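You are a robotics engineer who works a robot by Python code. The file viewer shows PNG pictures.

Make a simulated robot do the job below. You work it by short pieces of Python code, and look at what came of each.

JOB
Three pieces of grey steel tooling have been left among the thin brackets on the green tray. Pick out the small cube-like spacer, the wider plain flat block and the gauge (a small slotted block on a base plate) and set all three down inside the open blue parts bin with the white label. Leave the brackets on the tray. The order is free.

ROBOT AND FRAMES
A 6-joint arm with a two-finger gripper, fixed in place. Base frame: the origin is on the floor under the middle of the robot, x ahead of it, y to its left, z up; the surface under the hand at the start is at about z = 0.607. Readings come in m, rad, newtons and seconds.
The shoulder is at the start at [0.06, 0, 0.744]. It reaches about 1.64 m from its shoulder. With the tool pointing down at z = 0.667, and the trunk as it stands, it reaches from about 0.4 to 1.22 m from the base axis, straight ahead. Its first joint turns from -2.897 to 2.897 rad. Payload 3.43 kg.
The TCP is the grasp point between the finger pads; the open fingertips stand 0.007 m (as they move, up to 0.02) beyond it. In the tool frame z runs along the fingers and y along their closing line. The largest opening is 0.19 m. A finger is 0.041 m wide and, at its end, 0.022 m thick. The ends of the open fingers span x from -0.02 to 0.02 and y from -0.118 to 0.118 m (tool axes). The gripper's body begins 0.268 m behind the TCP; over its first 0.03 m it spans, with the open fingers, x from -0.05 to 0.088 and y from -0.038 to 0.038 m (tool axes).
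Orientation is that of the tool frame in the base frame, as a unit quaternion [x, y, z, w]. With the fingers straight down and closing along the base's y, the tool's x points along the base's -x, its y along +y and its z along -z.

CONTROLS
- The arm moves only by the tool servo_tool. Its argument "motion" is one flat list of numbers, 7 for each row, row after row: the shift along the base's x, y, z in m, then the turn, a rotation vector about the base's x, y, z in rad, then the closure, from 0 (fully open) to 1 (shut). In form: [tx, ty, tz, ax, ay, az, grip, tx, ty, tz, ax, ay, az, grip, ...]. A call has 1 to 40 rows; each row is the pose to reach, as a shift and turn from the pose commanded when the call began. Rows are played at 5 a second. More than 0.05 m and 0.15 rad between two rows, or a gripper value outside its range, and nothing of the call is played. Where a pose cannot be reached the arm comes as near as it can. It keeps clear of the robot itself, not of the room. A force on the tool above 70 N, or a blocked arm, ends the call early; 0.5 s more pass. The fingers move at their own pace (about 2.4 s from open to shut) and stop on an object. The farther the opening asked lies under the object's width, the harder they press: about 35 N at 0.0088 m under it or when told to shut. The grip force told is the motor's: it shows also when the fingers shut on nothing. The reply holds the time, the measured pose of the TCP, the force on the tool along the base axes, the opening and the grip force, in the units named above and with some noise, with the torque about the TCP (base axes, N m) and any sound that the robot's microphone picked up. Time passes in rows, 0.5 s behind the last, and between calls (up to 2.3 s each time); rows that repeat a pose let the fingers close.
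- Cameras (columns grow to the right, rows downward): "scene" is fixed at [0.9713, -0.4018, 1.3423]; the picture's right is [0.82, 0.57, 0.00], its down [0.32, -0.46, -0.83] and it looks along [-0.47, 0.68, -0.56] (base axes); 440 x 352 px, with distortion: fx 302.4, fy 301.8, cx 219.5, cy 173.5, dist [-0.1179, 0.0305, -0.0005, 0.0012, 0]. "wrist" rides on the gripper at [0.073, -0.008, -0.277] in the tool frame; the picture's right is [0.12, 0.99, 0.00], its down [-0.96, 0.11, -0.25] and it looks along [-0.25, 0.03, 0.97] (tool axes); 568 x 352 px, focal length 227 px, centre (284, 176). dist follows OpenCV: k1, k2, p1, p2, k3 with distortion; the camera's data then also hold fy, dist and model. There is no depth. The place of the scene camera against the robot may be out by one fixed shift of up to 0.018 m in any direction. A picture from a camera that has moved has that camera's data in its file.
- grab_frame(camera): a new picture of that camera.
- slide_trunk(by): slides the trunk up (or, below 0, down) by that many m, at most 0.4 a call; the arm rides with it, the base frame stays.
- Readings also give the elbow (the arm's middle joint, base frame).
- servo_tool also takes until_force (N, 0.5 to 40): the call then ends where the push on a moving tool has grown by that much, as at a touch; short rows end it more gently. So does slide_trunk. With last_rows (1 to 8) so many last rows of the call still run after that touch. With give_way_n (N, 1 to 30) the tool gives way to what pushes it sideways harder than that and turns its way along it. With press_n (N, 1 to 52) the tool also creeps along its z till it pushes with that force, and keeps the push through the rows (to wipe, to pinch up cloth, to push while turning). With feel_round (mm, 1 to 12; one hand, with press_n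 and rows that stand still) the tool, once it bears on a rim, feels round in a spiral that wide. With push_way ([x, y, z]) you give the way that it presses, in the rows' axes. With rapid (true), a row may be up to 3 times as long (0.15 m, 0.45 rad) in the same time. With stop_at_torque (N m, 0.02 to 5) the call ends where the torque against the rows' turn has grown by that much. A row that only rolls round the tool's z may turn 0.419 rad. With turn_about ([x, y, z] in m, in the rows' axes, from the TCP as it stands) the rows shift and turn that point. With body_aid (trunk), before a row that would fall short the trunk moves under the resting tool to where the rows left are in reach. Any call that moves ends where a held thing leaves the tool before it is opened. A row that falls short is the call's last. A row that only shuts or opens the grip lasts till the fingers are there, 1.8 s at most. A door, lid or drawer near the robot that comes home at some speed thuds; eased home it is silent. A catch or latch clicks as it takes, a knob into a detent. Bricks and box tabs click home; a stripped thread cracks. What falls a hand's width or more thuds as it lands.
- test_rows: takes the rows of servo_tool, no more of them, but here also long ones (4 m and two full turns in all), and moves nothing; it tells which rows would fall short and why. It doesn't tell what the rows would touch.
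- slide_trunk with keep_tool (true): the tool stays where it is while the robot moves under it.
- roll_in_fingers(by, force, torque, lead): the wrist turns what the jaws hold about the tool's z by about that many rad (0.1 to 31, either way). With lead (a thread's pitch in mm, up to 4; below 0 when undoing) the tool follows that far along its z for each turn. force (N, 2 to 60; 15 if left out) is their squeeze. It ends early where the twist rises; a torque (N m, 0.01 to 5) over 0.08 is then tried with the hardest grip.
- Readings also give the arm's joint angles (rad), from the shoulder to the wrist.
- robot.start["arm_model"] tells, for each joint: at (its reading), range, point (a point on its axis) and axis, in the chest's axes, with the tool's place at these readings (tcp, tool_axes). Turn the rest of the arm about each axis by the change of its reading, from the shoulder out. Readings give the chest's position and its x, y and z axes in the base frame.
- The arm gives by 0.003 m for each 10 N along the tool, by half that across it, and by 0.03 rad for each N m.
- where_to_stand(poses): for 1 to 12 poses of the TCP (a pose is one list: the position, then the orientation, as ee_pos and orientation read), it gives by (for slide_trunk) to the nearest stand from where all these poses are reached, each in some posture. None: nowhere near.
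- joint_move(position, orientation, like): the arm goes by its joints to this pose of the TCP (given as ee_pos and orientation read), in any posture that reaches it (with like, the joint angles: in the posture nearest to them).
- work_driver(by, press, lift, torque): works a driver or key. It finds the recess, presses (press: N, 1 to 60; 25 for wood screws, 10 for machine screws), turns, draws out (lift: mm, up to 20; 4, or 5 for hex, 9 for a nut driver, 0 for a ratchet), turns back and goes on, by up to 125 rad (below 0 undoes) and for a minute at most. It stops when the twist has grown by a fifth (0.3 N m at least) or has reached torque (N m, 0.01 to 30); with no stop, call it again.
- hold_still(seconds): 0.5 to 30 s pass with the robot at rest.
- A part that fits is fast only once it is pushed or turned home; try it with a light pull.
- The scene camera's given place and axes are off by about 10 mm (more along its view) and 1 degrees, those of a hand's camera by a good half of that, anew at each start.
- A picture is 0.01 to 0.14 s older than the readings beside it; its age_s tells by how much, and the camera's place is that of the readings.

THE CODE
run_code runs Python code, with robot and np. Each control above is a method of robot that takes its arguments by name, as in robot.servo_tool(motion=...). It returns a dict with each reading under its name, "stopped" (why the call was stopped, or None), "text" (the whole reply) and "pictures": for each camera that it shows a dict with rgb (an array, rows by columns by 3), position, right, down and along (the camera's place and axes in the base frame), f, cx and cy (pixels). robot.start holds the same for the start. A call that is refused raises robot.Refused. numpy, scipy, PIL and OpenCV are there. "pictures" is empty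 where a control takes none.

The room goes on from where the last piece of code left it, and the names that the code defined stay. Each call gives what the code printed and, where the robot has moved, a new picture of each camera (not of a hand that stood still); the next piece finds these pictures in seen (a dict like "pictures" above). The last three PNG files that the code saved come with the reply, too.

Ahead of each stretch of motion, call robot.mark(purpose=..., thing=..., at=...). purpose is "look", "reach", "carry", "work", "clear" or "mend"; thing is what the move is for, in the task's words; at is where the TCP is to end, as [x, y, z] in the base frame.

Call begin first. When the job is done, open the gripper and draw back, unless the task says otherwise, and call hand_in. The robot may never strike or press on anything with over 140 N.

Request:
begin()

```text
The code runs in /workdir/runs/start0.
time: 0.0
ee_pos: [0.7103, 0.329, 1.0911]
orientation: [-0.001, 1.0, 0.001, 0.0]
wrist_force: [-0.4, -0.5, -0.9]
torque: [0.0, 0.02, 0.02]
grip_width: 0.19
finger_force: 0.0
joint angles: [-0.492, 0.264, 0.0, 1.229, -0.01, 1.653, 0.49]
elbow: [0.265, 0.1081, 1.4119]
trunk travel left (down, up): [-0.119, 0.121]
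chest position: [-0.0002, -0.009, 0.7462]
chest axes: [[1.0, 0.0, -0.0001], [0.0, 0.9999, 0.0127], [0.0001, -0.0127, 0.9999]]
at 0 s; pictures: scene, wrist
```

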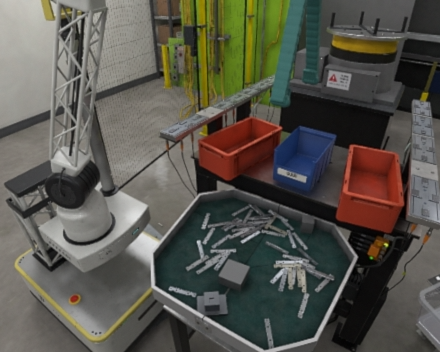

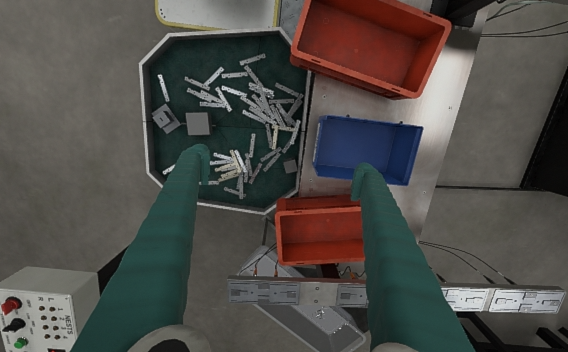

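```python
import cv2, json
from PIL import Image
S=robot.start
print({k:(v if k not in('pictures','text') else None) for k,v in S.items()})
for n,p in S['pictures'].items():
    print(n,{k:(v if k!='rgb' else v.shape) for k,v in p.items()})
def crop(p,box,s,name):
    im=Image.fromarray(p['rgb'] if isinstance(p,dict) else p).crop(box)
    im=im.resize((im.width*s,im.height*s),Image.BICUBIC); im.save(name)
crop(S['pictures']['scene'],(140,110,420,352),4,'a.png')
crop(S['pictures']['wrist'],(130,10,440,230),4,'b.png')
```

```text
{'stopped': None, 'text': None, 'time': 0.0, 'ee_pos': [0.7103, 0.329, 1.0911], 'orientation': [-0.001, 1.0, 0.001, 0.0], 'wrist_force': [-0.4, -0.5, -0.9], 'torque': [0.0, 0.02, 0.02], 'grip_width': 0.19, 'finger_force': 0.0, 'joint angles': [-0.492, 0.264, 0.0, 1.229, -0.01, 1.653, 0.49], 'elbow': [0.265, 0.1081, 1.4119], 'trunk travel left (down, up)': [-0.119, 0.121], 'chest position': [-0.0002, -0.009, 0.7462], 'chest axes': [[1.0, 0.0, -0.0001], [0.0, 0.9999, 0.0127], [0.0001, -0.0127, 0.9999]], 'pictures': None, 'arm_model': {'at': [-0.49148, 0.26389, 0.0, 1.22941, -0.01065, 1.653, 0.48956], 'range': [[-2.86234, 2.86234], [-1.46608, 2.05949], [0.0, 0.0], [0.03491, 2.56563], [-2.86234, 2.86234], [-2.00713, 2.00713], [-3.00197, 3.00197]], 'point': [[0.06, 0.0067, -0.2163], [0.06, 0.0094, -0.002], [0.1087, 0.0381, 0.2026], [0.2631, 0.1267, 0.6673], [0.404, 0.2028, 0.7265], [0.7102, 0.3671, 0.7514], [0.7103, 0.3654, 0.6815]], 'axis': [[0.0001, -0.0127, -0.9999], [-0.472, 0.8815, -0.0112], [0.0, 0.0, 0.0], [-0.472, 0.8815, -0.0112], [0.879, 0.4715, 0.0715], [-0.4712, 0.8817, -0.0217], [0.0008, -0.0242, -0.9997]], 'slides': [False, False, False, False, False, False, False], 'tcp': [0.7106, 0.3571, 0.3366], 'tool_axes': [[-1.0, -0.0011, -0.0008],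 [-0.0011, 0.9997, -0.0242], [0.0008, -0.0242, -0.9997]]}}
scene {'position': array([ 0.9713, -0.4018,  1.3423]), 'right': array([0.8237, 0.5671, 0.    ]), 'down': array([ 0.3187, -0.4629, -0.8271]), 'along': array([-0.469 ,  0.6813, -0.5621]), 'f': 302.4, 'cx': 219.5, 'cy': 173.5, 'fy': 301.8, 'dist': array([-0.1179,  0.0305, -0.0005,  0.0012,  0.    ]), 'model': 'radial', 'age_s': 0.038, 'rgb': (352, 440, 3)}
wrist {'position': array([0.6378, 0.3206, 1.3688]), 'right': array([-0.1194,  0.9929,  0.0019]), 'down': array([0.9618, 0.1151, 0.2485]), 'along': array([ 0.2465,  0.0315, -0.9686]), 'f': 226.9, 'cx': 284.0, 'cy': 176.0, 'age_s': 0.013, 'rgb': (352, 568, 3)}
at 0 s; pictures: a.png, b.png
```

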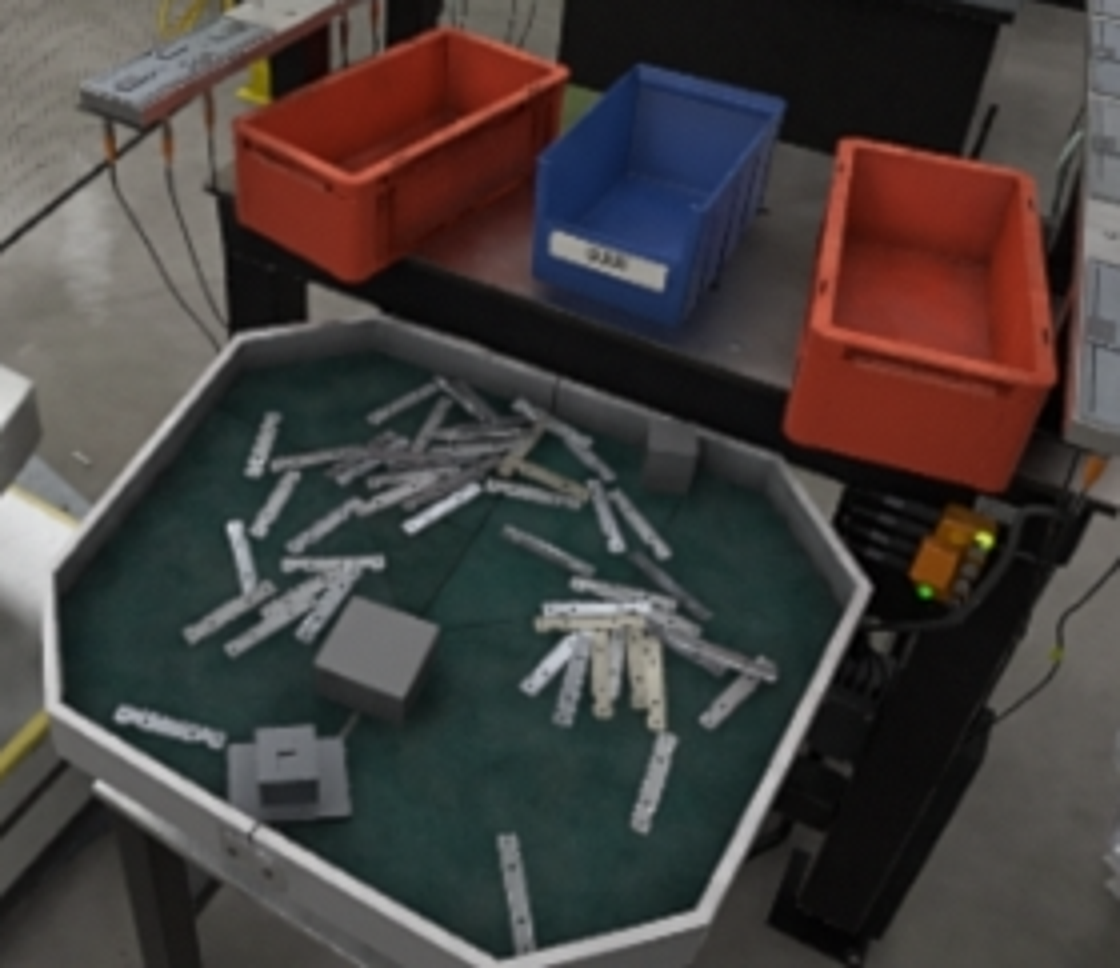

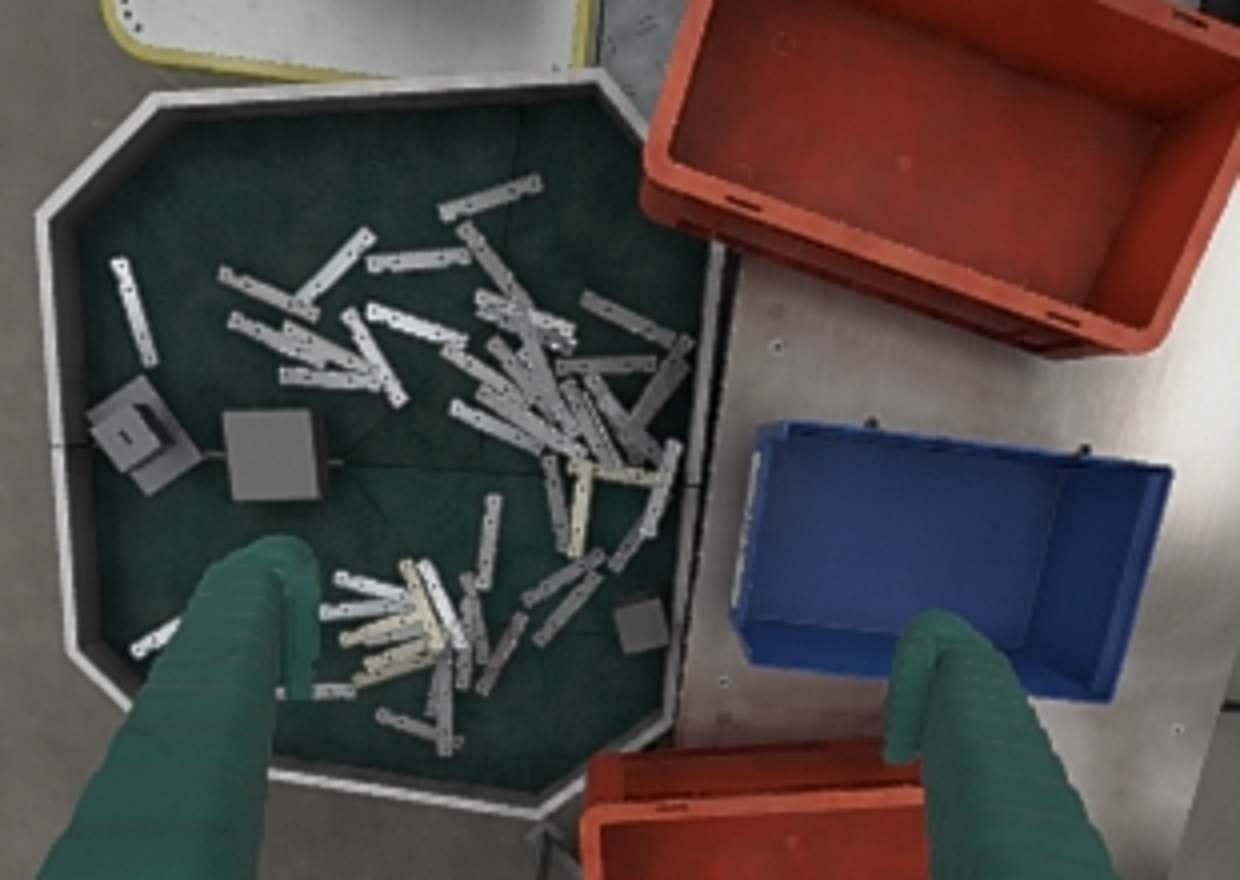

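```python
def avg(cam,n=6):
    ps=[robot.grab_frame(camera=cam)['pictures'][cam] for _ in range(n)]
    p=dict(ps[-1]); p['rgb']=np.mean([q['rgb'].astype(float) for q in ps],0).round().astype(np.uint8)
    for k in('position','right','down','along'): p[k]=np.mean([q[k] for q in ps],0)
    return p
def K(p): return np.array([[p['f'],0,p['cx']],[0,p.get('fy',p['f']),p['cy']],[0,0,1]])
def Rm(p): return np.array([p['right'],p['down'],p['along']])
def ray(p,uv):
    xy=cv2.undistortPoints(np.array([[uv]],float),K(p),np.array(p.get('dist',np.zeros(5)),float))[0,0]
    d=Rm(p).T@np.array([xy[0],xy[1],1]); return np.array(p['position']),d/np.linalg.norm(d)
def proj(p,P):
    P=np.atleast_2d(np.array(P,float)); c=(P-p['position'])@Rm(p).T
    return cv2.projectPoints(c,np.zeros(3),np.zeros(3),K(p),np.array(p.get('dist',np.zeros(5)),float))[0][:,0]
def onz(p,uv,z):
    o,d=ray(p,uv); return o+d*(z-o[2])/d[2]
def tri(obs):
    A=np.zeros((3,3));b=np.zeros(3);rs=[ray(p,uv) for p,uv in obs]
    for o,d in rs:
        M=np.eye(3)-np.outer(d,d);A+=M;b+=M@o
    X=np.linalg.solve(A,b)
    return X,[round(float(np.linalg.norm(np.cross(X-o,d))),4) for o,d in rs]
from PIL import ImageDraw
def zoom(p,box,s,name,gam=0.75,step=10,pts=None,polys=None):
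    a=p['rgb'][box[1]:box[3],box[0]:box[2]]
    a=(255*(a/255.)**gam).astype(np.uint8)
    im=Image.fromarray(a).resize((a.shape[1]*s,a.shape[0]*s),Image.BICUBIC)
    d=ImageDraw.Draw(im)
    T=lambda u,v:((u-box[0]+.5)*s,(v-box[1]+.5)*s)
    for u in range(-(-box[0]//step)*step,box[2],step):
        x=T(u,0)[0]; d.line([(x,0),(x,8)],fill='yellow'); d.text((x+2,8),str(u),fill='yellow')
    for v in range(-(-box[1]//step)*step,box[3],step):
        y=T(0,v)[1]; d.line([(0,y),(8,y)],fill='yellow'); d.text((10,y-4),str(v),fill='yellow')
    for q in (pts if pts is not None else []):
        x,y=T(*q); d.ellipse([x-2,y-2,x+2,y+2],fill='red')
    for q in (polys or []):
        d.line([T(*w) for w in list(q)+[q[0]]],fill='red')
    im.save(name)
np.set_printoptions(precision=4,suppress=True)
s0=avg('scene');w0=avg('wrist')
zoom(s0,(185,250,265,325),12,'a.png')
zoom(w0,(140,95,220,145),12,'b.png')
zoom(s0,(265,115,345,245),8,'c.png')
```

```text
at 0 s; pictures: a.png, b.png, c.png
```

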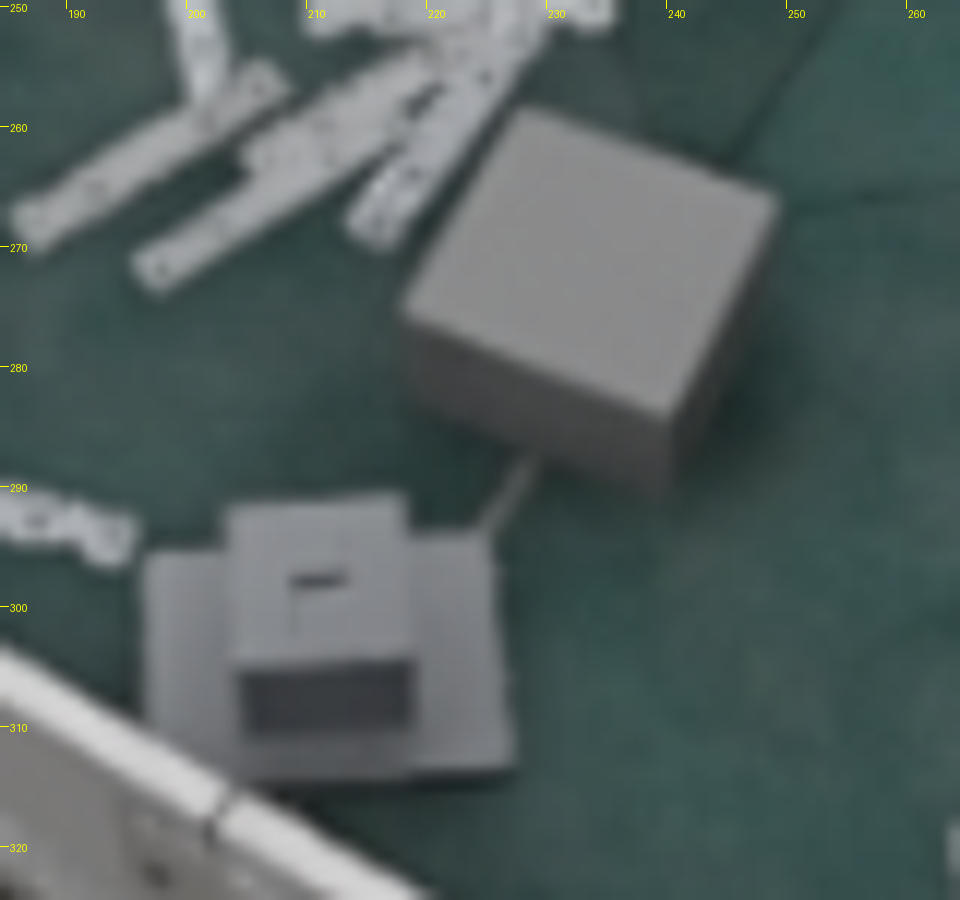

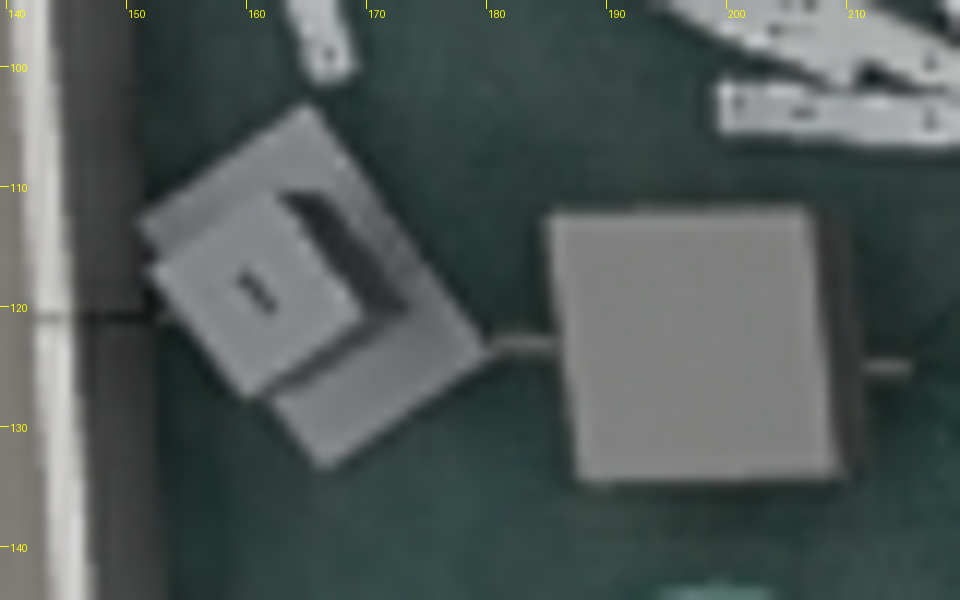

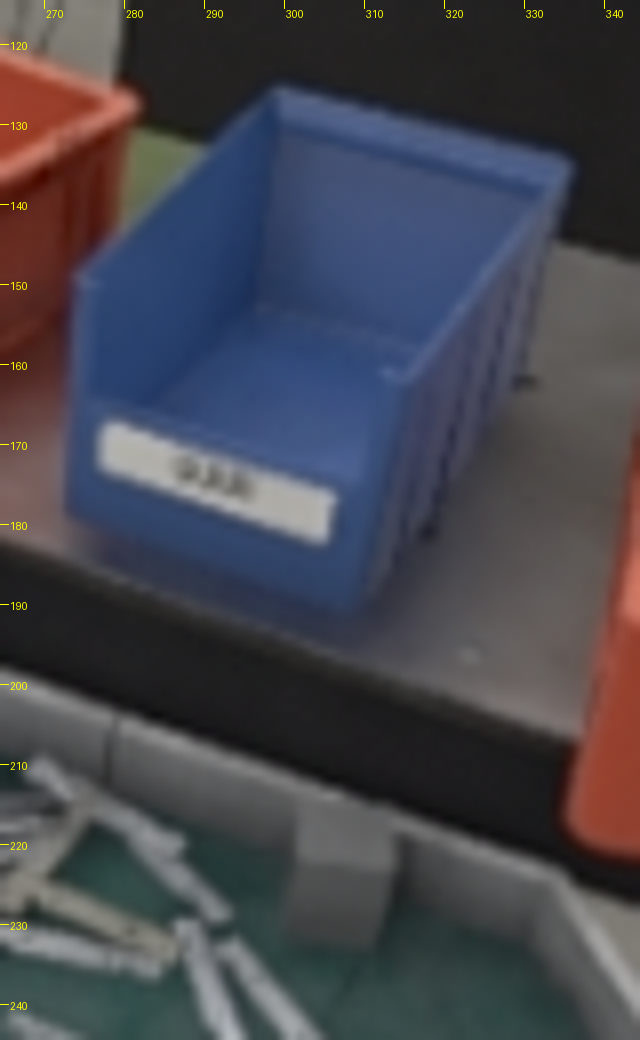

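```python
zoom(s0,(285,200,345,250),16,'a.png',gam=0.6)
zoom(w0,(265,140,325,200),16,'b.png',gam=0.6)
zoom(w0,(295,100,435,210),8,'c.png')
```

```text
at 0 s; pictures: a.png, b.png, c.png
```

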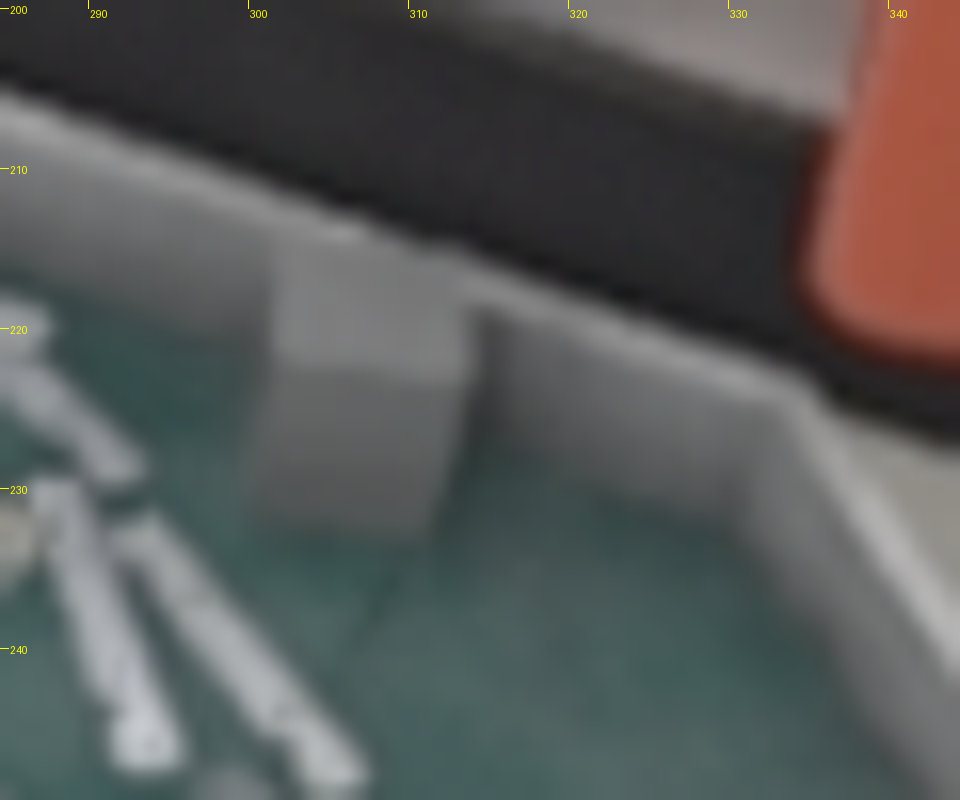

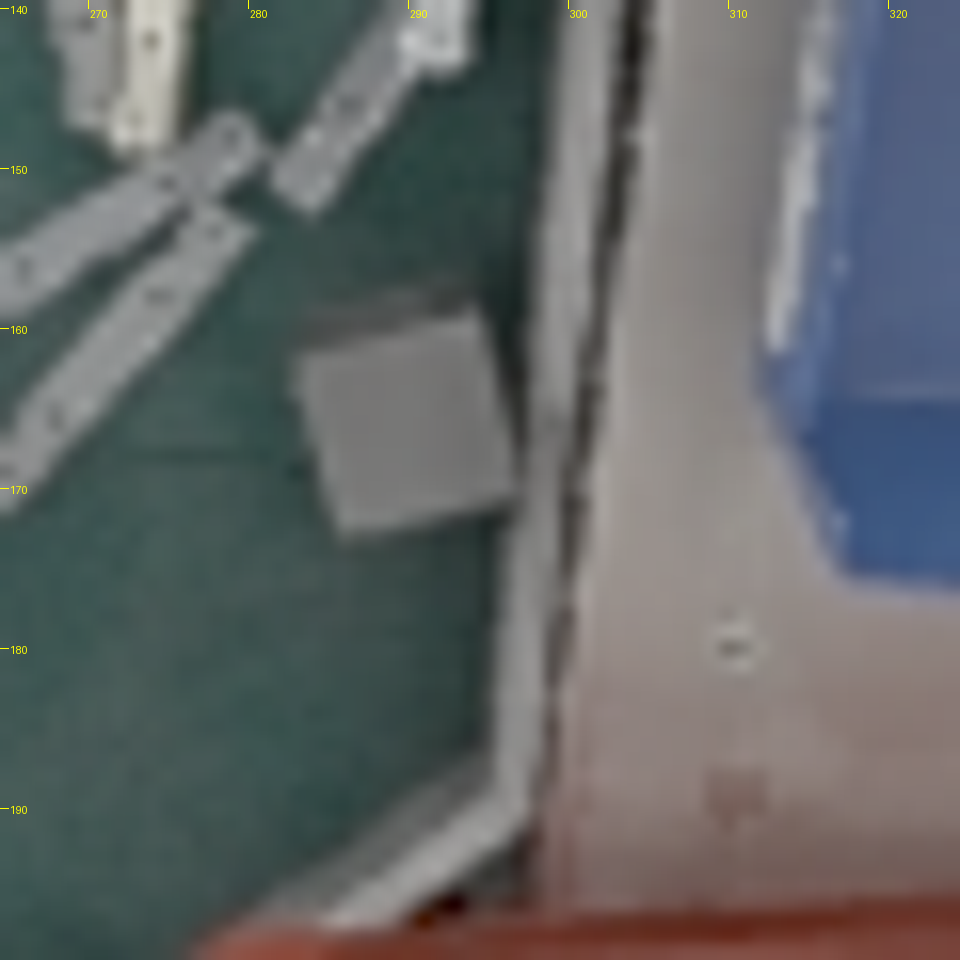

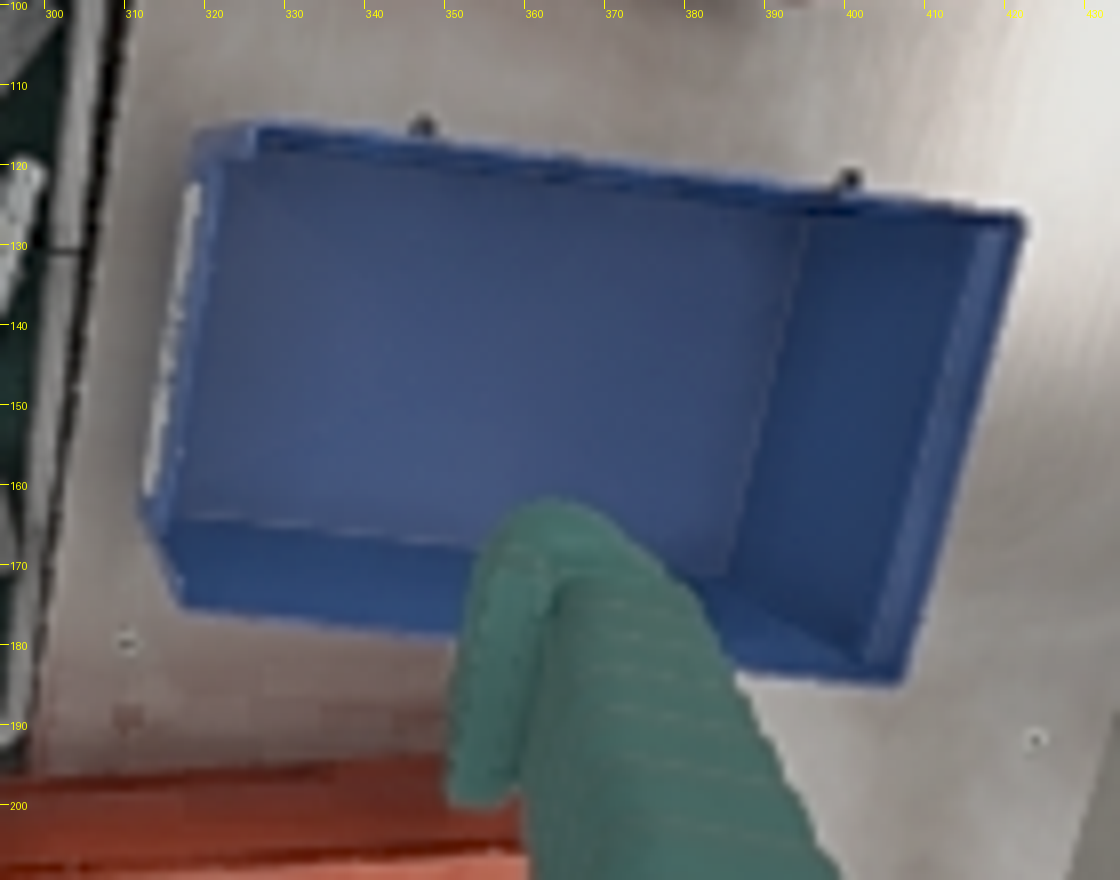

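```python
C={
'blk1':((227.8,257.8),(207,111.7)), # -x,+y
'blk2':((249.5,266),(209.5,134.2)), # +x,+y
'blk3':((240.2,284.3),(187.7,134.6)),
'blk4':((217.8,275.2),(185.1,112.2)),
'gt1':((203,291.7),(162,110.7)),
'gt2':((218.2,290.5),(169.7,120.8)),
'gt3':((219.1,304.2),(159.8,128)),
'gt4':((204.2,305.3),(151.7,117)),
'gslot':((211,297.8),(160.8,118.8)),
'gb1':((196.3,295.5),(165.2,102.8)),
'gb2':((225.2,293.6),(180.4,123.8)),
'gb3':((227.4,313.2),(166.4,133.8)),
'sp_-x-y':((301.5,222.2),(282.7,161.7)),
'sp_+x-y':((313.6,223.3),(285.8,173.2)),
'bin_fl_top':((274.5,149),(325.7,115)),
'bin_fr_top':((314.5,162),(317,175)),
'bin_bl_top':((299,125.3),(422.5,126.5)),
'bin_br_top':((336,134.5),(407.5,185)),
'bin_floor_bl':((296.5,153),(395,127)),
'label_tl':((277.5,166.8),(319,122.5)),
'label_tr':((306.5,175.6),(313.5,161.3)),
'screw':((323.3,196.4),(310.2,180)),
'rim_seam_far':((279.3,204),(302.8,131)),
'rim_seam_near':((203,316.5),(144,121)),
'rim_corner':((334,223.8),(296.5,190)),
}
P0={}
for k,(a,b) in C.items():
    X,r=tri([(s0,a),(w0,b)]);P0[k]=X;print(k,X,r)
```

```text
blk1 [0.6541 0.0896 0.6491] [0.0069, 0.0069]
blk2 [0.7212 0.0994 0.6483] [0.007, 0.007]
blk3 [0.731  0.032  0.6483] [0.0075, 0.0075]
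blk4 [0.664  0.0232 0.6478] [0.0075, 0.0075]
gt1 [ 0.6662 -0.0446  0.6532] [0.0058, 0.0058]
gt2 [ 0.6952 -0.0204  0.6542] [0.0078, 0.0078]
gt3 [ 0.7202 -0.0515  0.6531] [0.0072, 0.0072]
gt4 [ 0.6905 -0.0752  0.6528] [0.0078, 0.0078]
gslot [ 0.6923 -0.048   0.6529] [0.0075, 0.0075]
gb1 [ 0.6436 -0.0491  0.6227] [0.0075, 0.0075]
gb2 [ 0.7036 -0.001   0.6235] [0.0087, 0.0087]
gb3 [ 0.7406 -0.0461  0.623 ] [0.0085, 0.0085]
sp_-x-y [0.7785 0.3368 0.662 ] [0.0072, 0.0072]
sp_+x-y [0.8143 0.351  0.6642] [0.0074, 0.0074]
bin_fl_top [0.6248 0.4141 0.8504] [0.0044, 0.0044]
bin_fr_top [0.7628 0.4169 0.8465] [0.004, 0.004]
bin_bl_top [0.623  0.6327 0.8516] [0.0039, 0.0039]
bin_br_top [0.7629 0.6366 0.8505] [0.0067, 0.0067]
bin_floor_bl [0.6302 0.6296 0.7328] [0.0051, 0.0051]
label_tl [0.6432 0.4118 0.7882] [0.0051, 0.0051]
label_tr [0.7438 0.4138 0.7892] [0.0071, 0.0071]
screw [0.8105 0.4221 0.7268] [0.0068, 0.0068]
rim_seam_far [0.676  0.3869 0.6572] [0.0067, 0.0067]
rim_seam_near [ 0.7055 -0.1004  0.6502] [0.0078, 0.0078]
rim_corner [0.8696 0.3937 0.6565] [0.0084, 0.0084]
at 0 s; pictures: none, as the robot has not moved
```

```python
from scipy.spatial.transform import Rotation as Rot
tcp=np.array(S['ee_pos']);Rt=Rot.from_quat(S['orientation']).as_matrix()
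def T2B(pts,tcp,Rt): return np.array(pts)@Rt.T+tcp
polys=[T2B([[-.02,s*.095,.007],[.02,s*.095,.007],[.02,s*.118,.007],[-.02,s*.118,.007]],tcp,Rt) for s in(1,-1)]
zoom(w0,(120,120,450,352),4,'a.png',polys=[proj(w0,q) for q in polys],pts=proj(w0,tcp),step=20)
zoom(s0,(250,0,350,120),8,'b.png',polys=[proj(s0,q) for q in polys],pts=proj(s0,tcp))
zoom(s0,(325,130,440,260),8,'c.png')
print(S['text'])
```

```text
time: 0.0
ee_pos: [0.7103, 0.329, 1.0911]
orientation: [-0.001, 1.0, 0.001, 0.0]
wrist_force: [-0.4, -0.5, -0.9]
torque: [0.0, 0.02, 0.02]
grip_width: 0.19
finger_force: 0.0
joint angles: [-0.492, 0.264, 0.0, 1.229, -0.01, 1.653, 0.49]
elbow: [0.265, 0.1081, 1.4119]
trunk travel left (down, up): [-0.119, 0.121]
chest position: [-0.0002, -0.009, 0.7462]
chest axes: [[1.0, 0.0, -0.0001], [0.0, 0.9999, 0.0127], [0.0001, -0.0127, 0.9999]]
at 0 s; pictures: a.png, b.png, c.png
```

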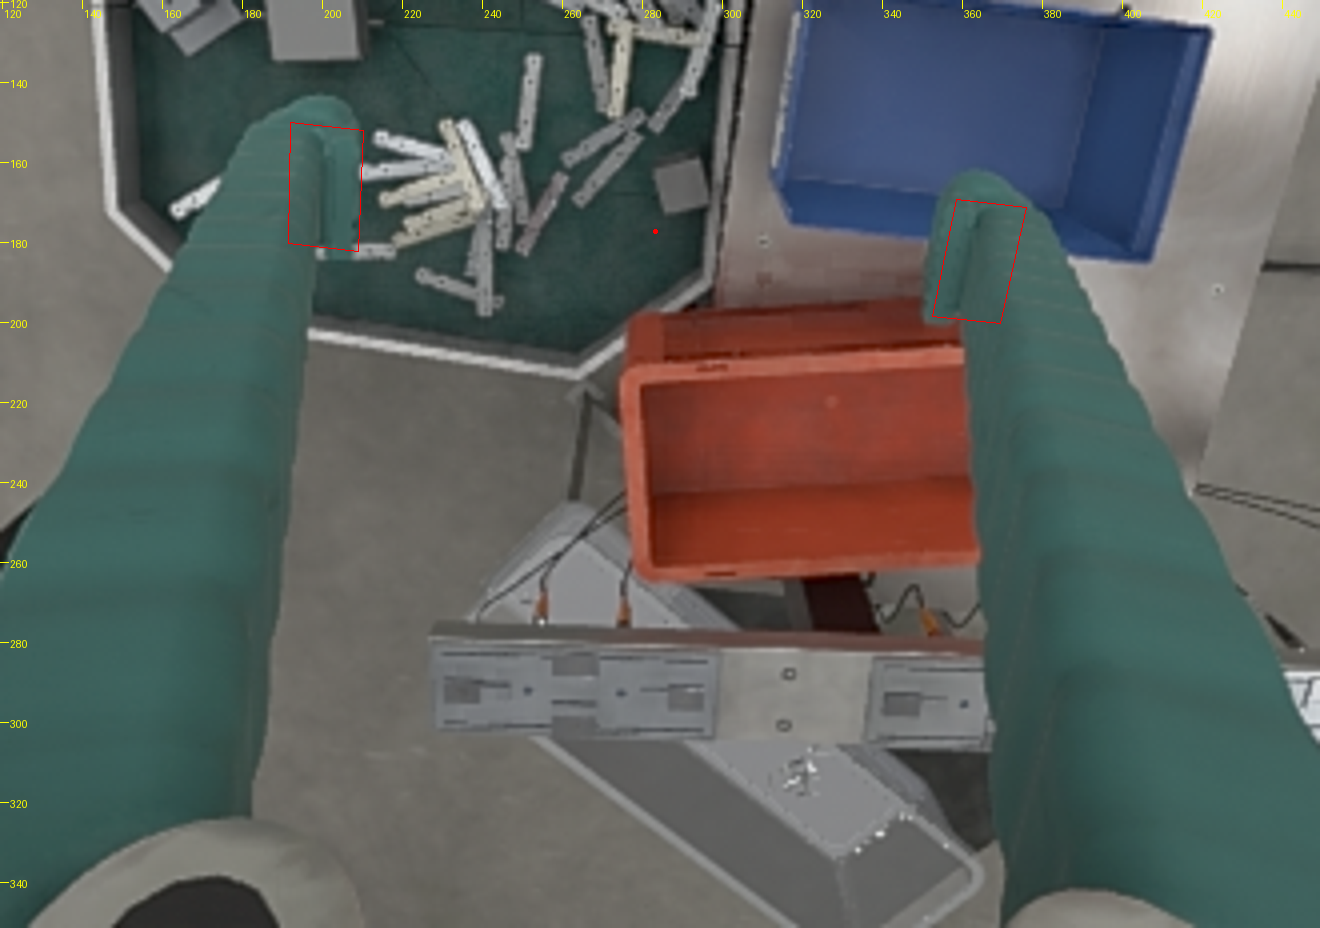

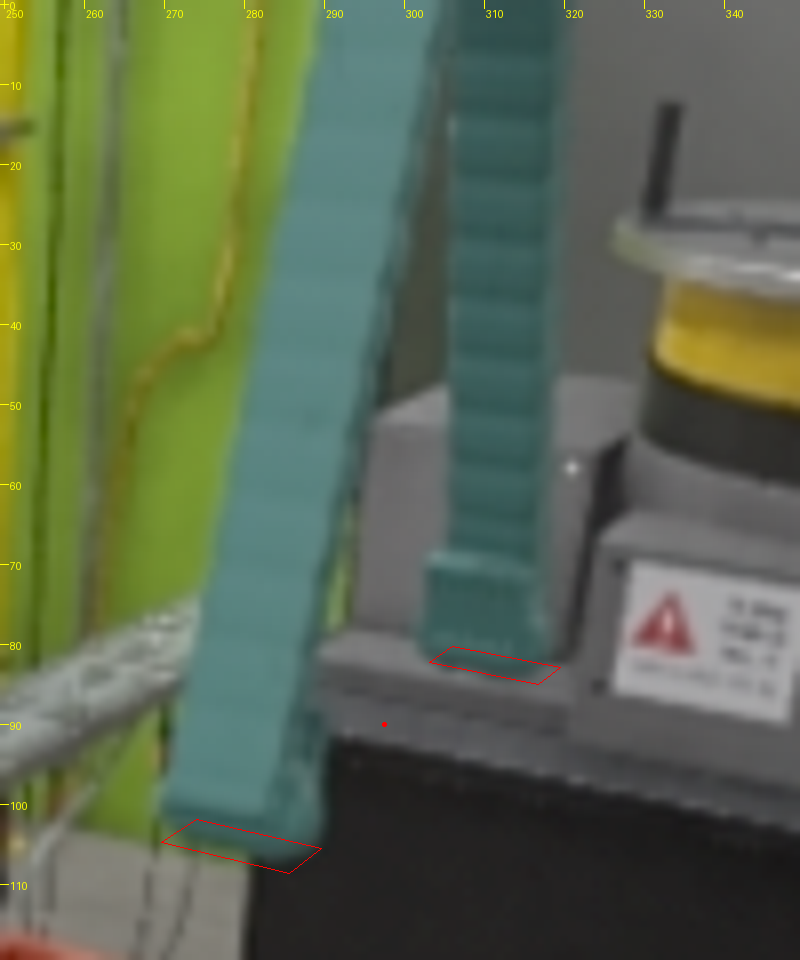

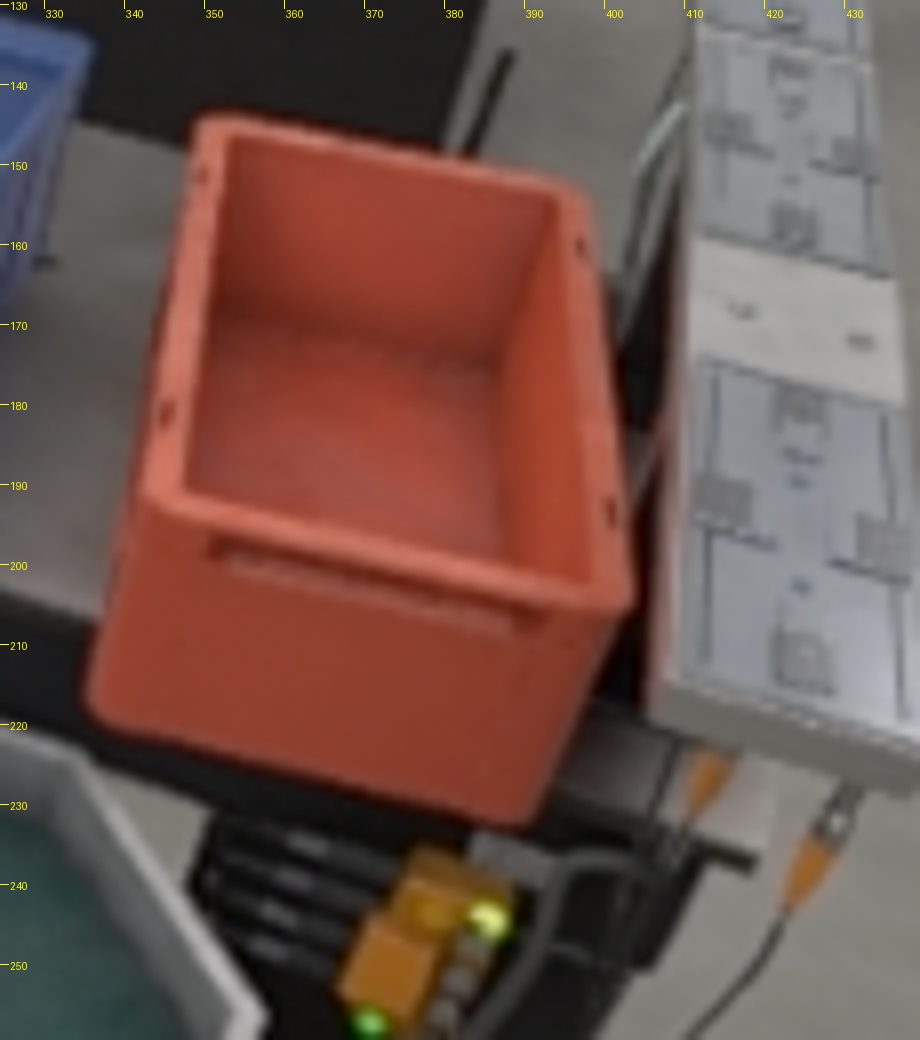

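```python
R0=Rot.from_quat([0,1,0,0])
def Ryaw(deg): return Rot.from_rotvec([0,0,np.radians(deg)])*R0
cmd={'p':np.array(S['ee_pos']),'R':Rot.from_quat(S['orientation']),'g':0.0}
def G(w): return float(np.clip(1-w/0.19,0,1))
def plan(wps,R=None,g=None,vmax=0.045,wmax=0.13,rad=0.05,rot_span=(0,1),g_span=(0,1),acc=0.016,nmin=2):
    pts=[cmd['p']]+[np.array(w,float) for w in wps]
    dense=[pts[0]]
    for i in range(1,len(pts)-1):
        a,b,c=pts[i-1],pts[i],pts[i+1]
        r=rad[i-1] if hasattr(rad,'__len__') else rad
        la,lc=np.linalg.norm(a-b),np.linalg.norm(c-b)
        ra=min(r,la*(1 if i==1 else .5));rc=min(r,lc*(1 if i==len(pts)-2 else .5))
        A=b+(a-b)/la*ra;Cc=b+(c-b)/lc*rc
        for t in np.linspace(0,1,20): dense.append((1-t)**2*A+2*t*(1-t)*b+t*t*Cc)
    dense.append(pts[-1]);dense=np.array(dense)
    s=np.r_[0,np.cumsum(np.linalg.norm(np.diff(dense,axis=0),axis=1))];L=s[-1]
    R=cmd['R'] if R is None else R; g=cmd['g'] if g is None else g
    rv=(R*cmd['R'].inv()).as_rotvec()
    sm=lambda u,sp:(lambda t:t*t*(3-2*t) if sp!=(0,1) else t)(np.clip((u-sp[0])/(sp[1]-sp[0]),0,1))
    for n in range(nmin,41):
        k=np.arange(1,n+1);v=np.minimum(np.minimum(k-.4,(n+1-k-.4))*acc,vmax)
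        if v.sum()<L: continue
        u=np.cumsum(v)/v.sum()
        ur=sm(u,rot_span)
        if np.max(np.diff(np.r_[0,ur]))*np.linalg.norm(rv)<=wmax: break
    else: raise Exception('too long')
    P=np.array([np.interp(u*L,s,dense[:,j]) for j in range(3)]).T
    rows=np.c_[P-cmd['p'],ur[:,None]*rv,cmd['g']+(g-cmd['g'])*sm(u,g_span)]
    return rows,dict(p=pts[-1],R=R,g=g)
def go(wps,R=None,g=None,opts={},**kw):
    global last
    rows,new=plan(wps,R,g,**kw)
    last=robot.servo_tool(motion=[float(x) for x in rows.ravel()],**opts)
    print(len(rows),'rows');print(last['text'])
    cmd.update(new)
    if last['stopped']:
        print('STOPPED',last['stopped']); cmd['p']=np.array(last['ee_pos'])
    return last
def test(wps,R=None,g=None,**kw):
    rows,new=plan(wps,R,g,**kw); print(robot.test_rows(motion=[float(x) for x in rows.ravel()])['text'])
q=lambda d:list(Ryaw(d).as_quat())
print(robot.where_to_stand(poses=[[.69,.06,.63]+q(8),[.69,-.05,.63]+q(-51),[.79,.35,.63]+q(-69),[.69,.52,.95]+q(0),[.69,.59,.75]+q(-90),[.69,.45,.95]+q(-90)])['text'])
tgt=[0.690,0.058,0.745]
test([tgt],Ryaw(8),G(0.095))
```

```text
by: 0.1
every row is in reach
at 0 s; pictures: scene, wrist
```

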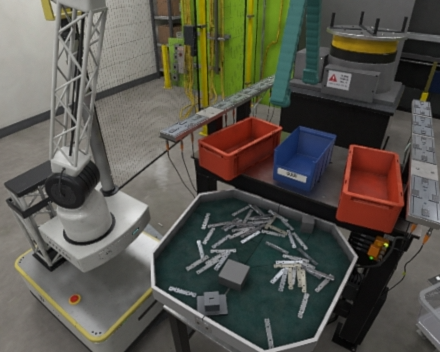

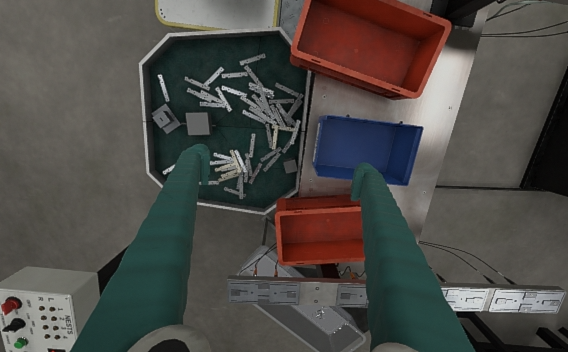

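```python
for P,y in [([.69,.06,.63],8),([.69,-.05,.63],-51),([.69,-.05,.63],129),([.69,-.05,.63],39),([.79,.35,.63],-69),([.79,.35,.63],111),([.69,.52,.95],0),([.69,.52,.75],0),([.69,.59,.75],-90),([.69,.45,.95],-90)]:
    rv=(Ryaw(y)*cmd['R'].inv()).as_rotvec()
    print(P,y,robot.where_to_stand(poses=[P+q(y)])['text'],'|',robot.test_rows(motion=[float(x) for x in np.r_[np.array(P)-cmd['p'],rv,0.5]])['text'])
```

```text
[0.69, 0.06, 0.63] 8 by: 0.0 | every row is in reach
[0.69, -0.05, 0.63] -51 by: 0.0 | every row is in reach
[0.69, -0.05, 0.63] 129 by: 0.0 | every row is in reach
[0.69, -0.05, 0.63] 39 by: 0.0 | every row is in reach
[0.79, 0.35, 0.63] -69 by: 0.0 | every row is in reach
[0.79, 0.35, 0.63] 111 by: 0.0 | every row is in reach
[0.69, 0.52, 0.95] 0 by: 0.1 | every row is in reach
[0.69, 0.52, 0.75] 0 by: 0.0 | every row is in reach
[0.69, 0.59, 0.75] -90 by: 0.0 | every row is in reach
[0.69, 0.45, 0.95] -90 by: 0.1 | every row is in reach
at 0 s; pictures: scene, wrist
```

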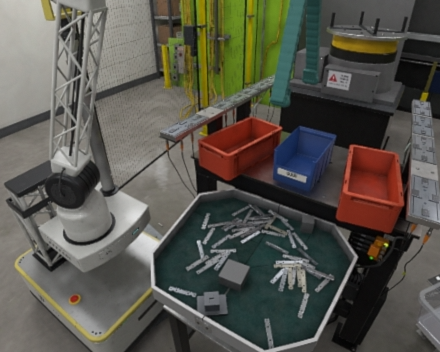

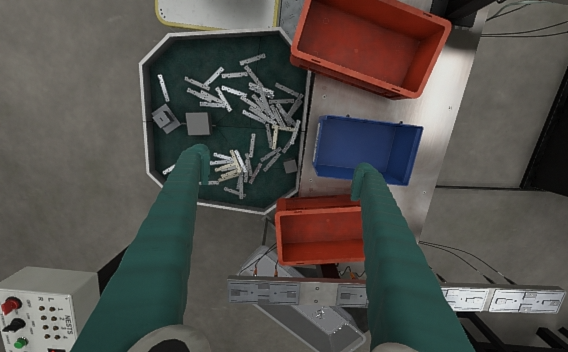

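```python
robot.mark(purpose='reach',thing='wider plain flat block',at=[0.690,0.058,0.635])
go([tgt],Ryaw(8),G(0.095))
w1=avg('wrist');s1=avg('scene');r1=last
zoom(w1,(170,90,370,230),6,'a.png')
zoom(s1,(170,150,300,330),6,'b.png')
zoom(w1,(360,60,568,290),5,'c.png')
```

```text
13 rows
time: 3.6
ee_pos: [0.6918, 0.0599, 0.7452]
orientation: [-0.069, 0.998, 0.0, 0.0]
wrist_force: [-0.1, 0.7, -0.5]
torque: [-0.02, -0.02, 0.0]
grip_width: 0.0944
finger_force: 0.0
joint angles: [-0.117, 0.213, 0.0, 1.998, -0.016, 0.932, -0.01]
elbow: [0.255, 0.0207, 1.4257]
joints allow a turn about the tool's z of: [2.967, -2.967]
trunk travel left (down, up): [-0.119, 0.121]
chest position: [-0.0002, -0.0091, 0.7461]
chest axes: [[1.0, 0.0, -0.0001], [0.0, 0.9999, 0.0128], [0.0001, -0.0128, 0.9999]]
at 4 s; pictures: scene, wrist, a.png, b.png, c.png
```

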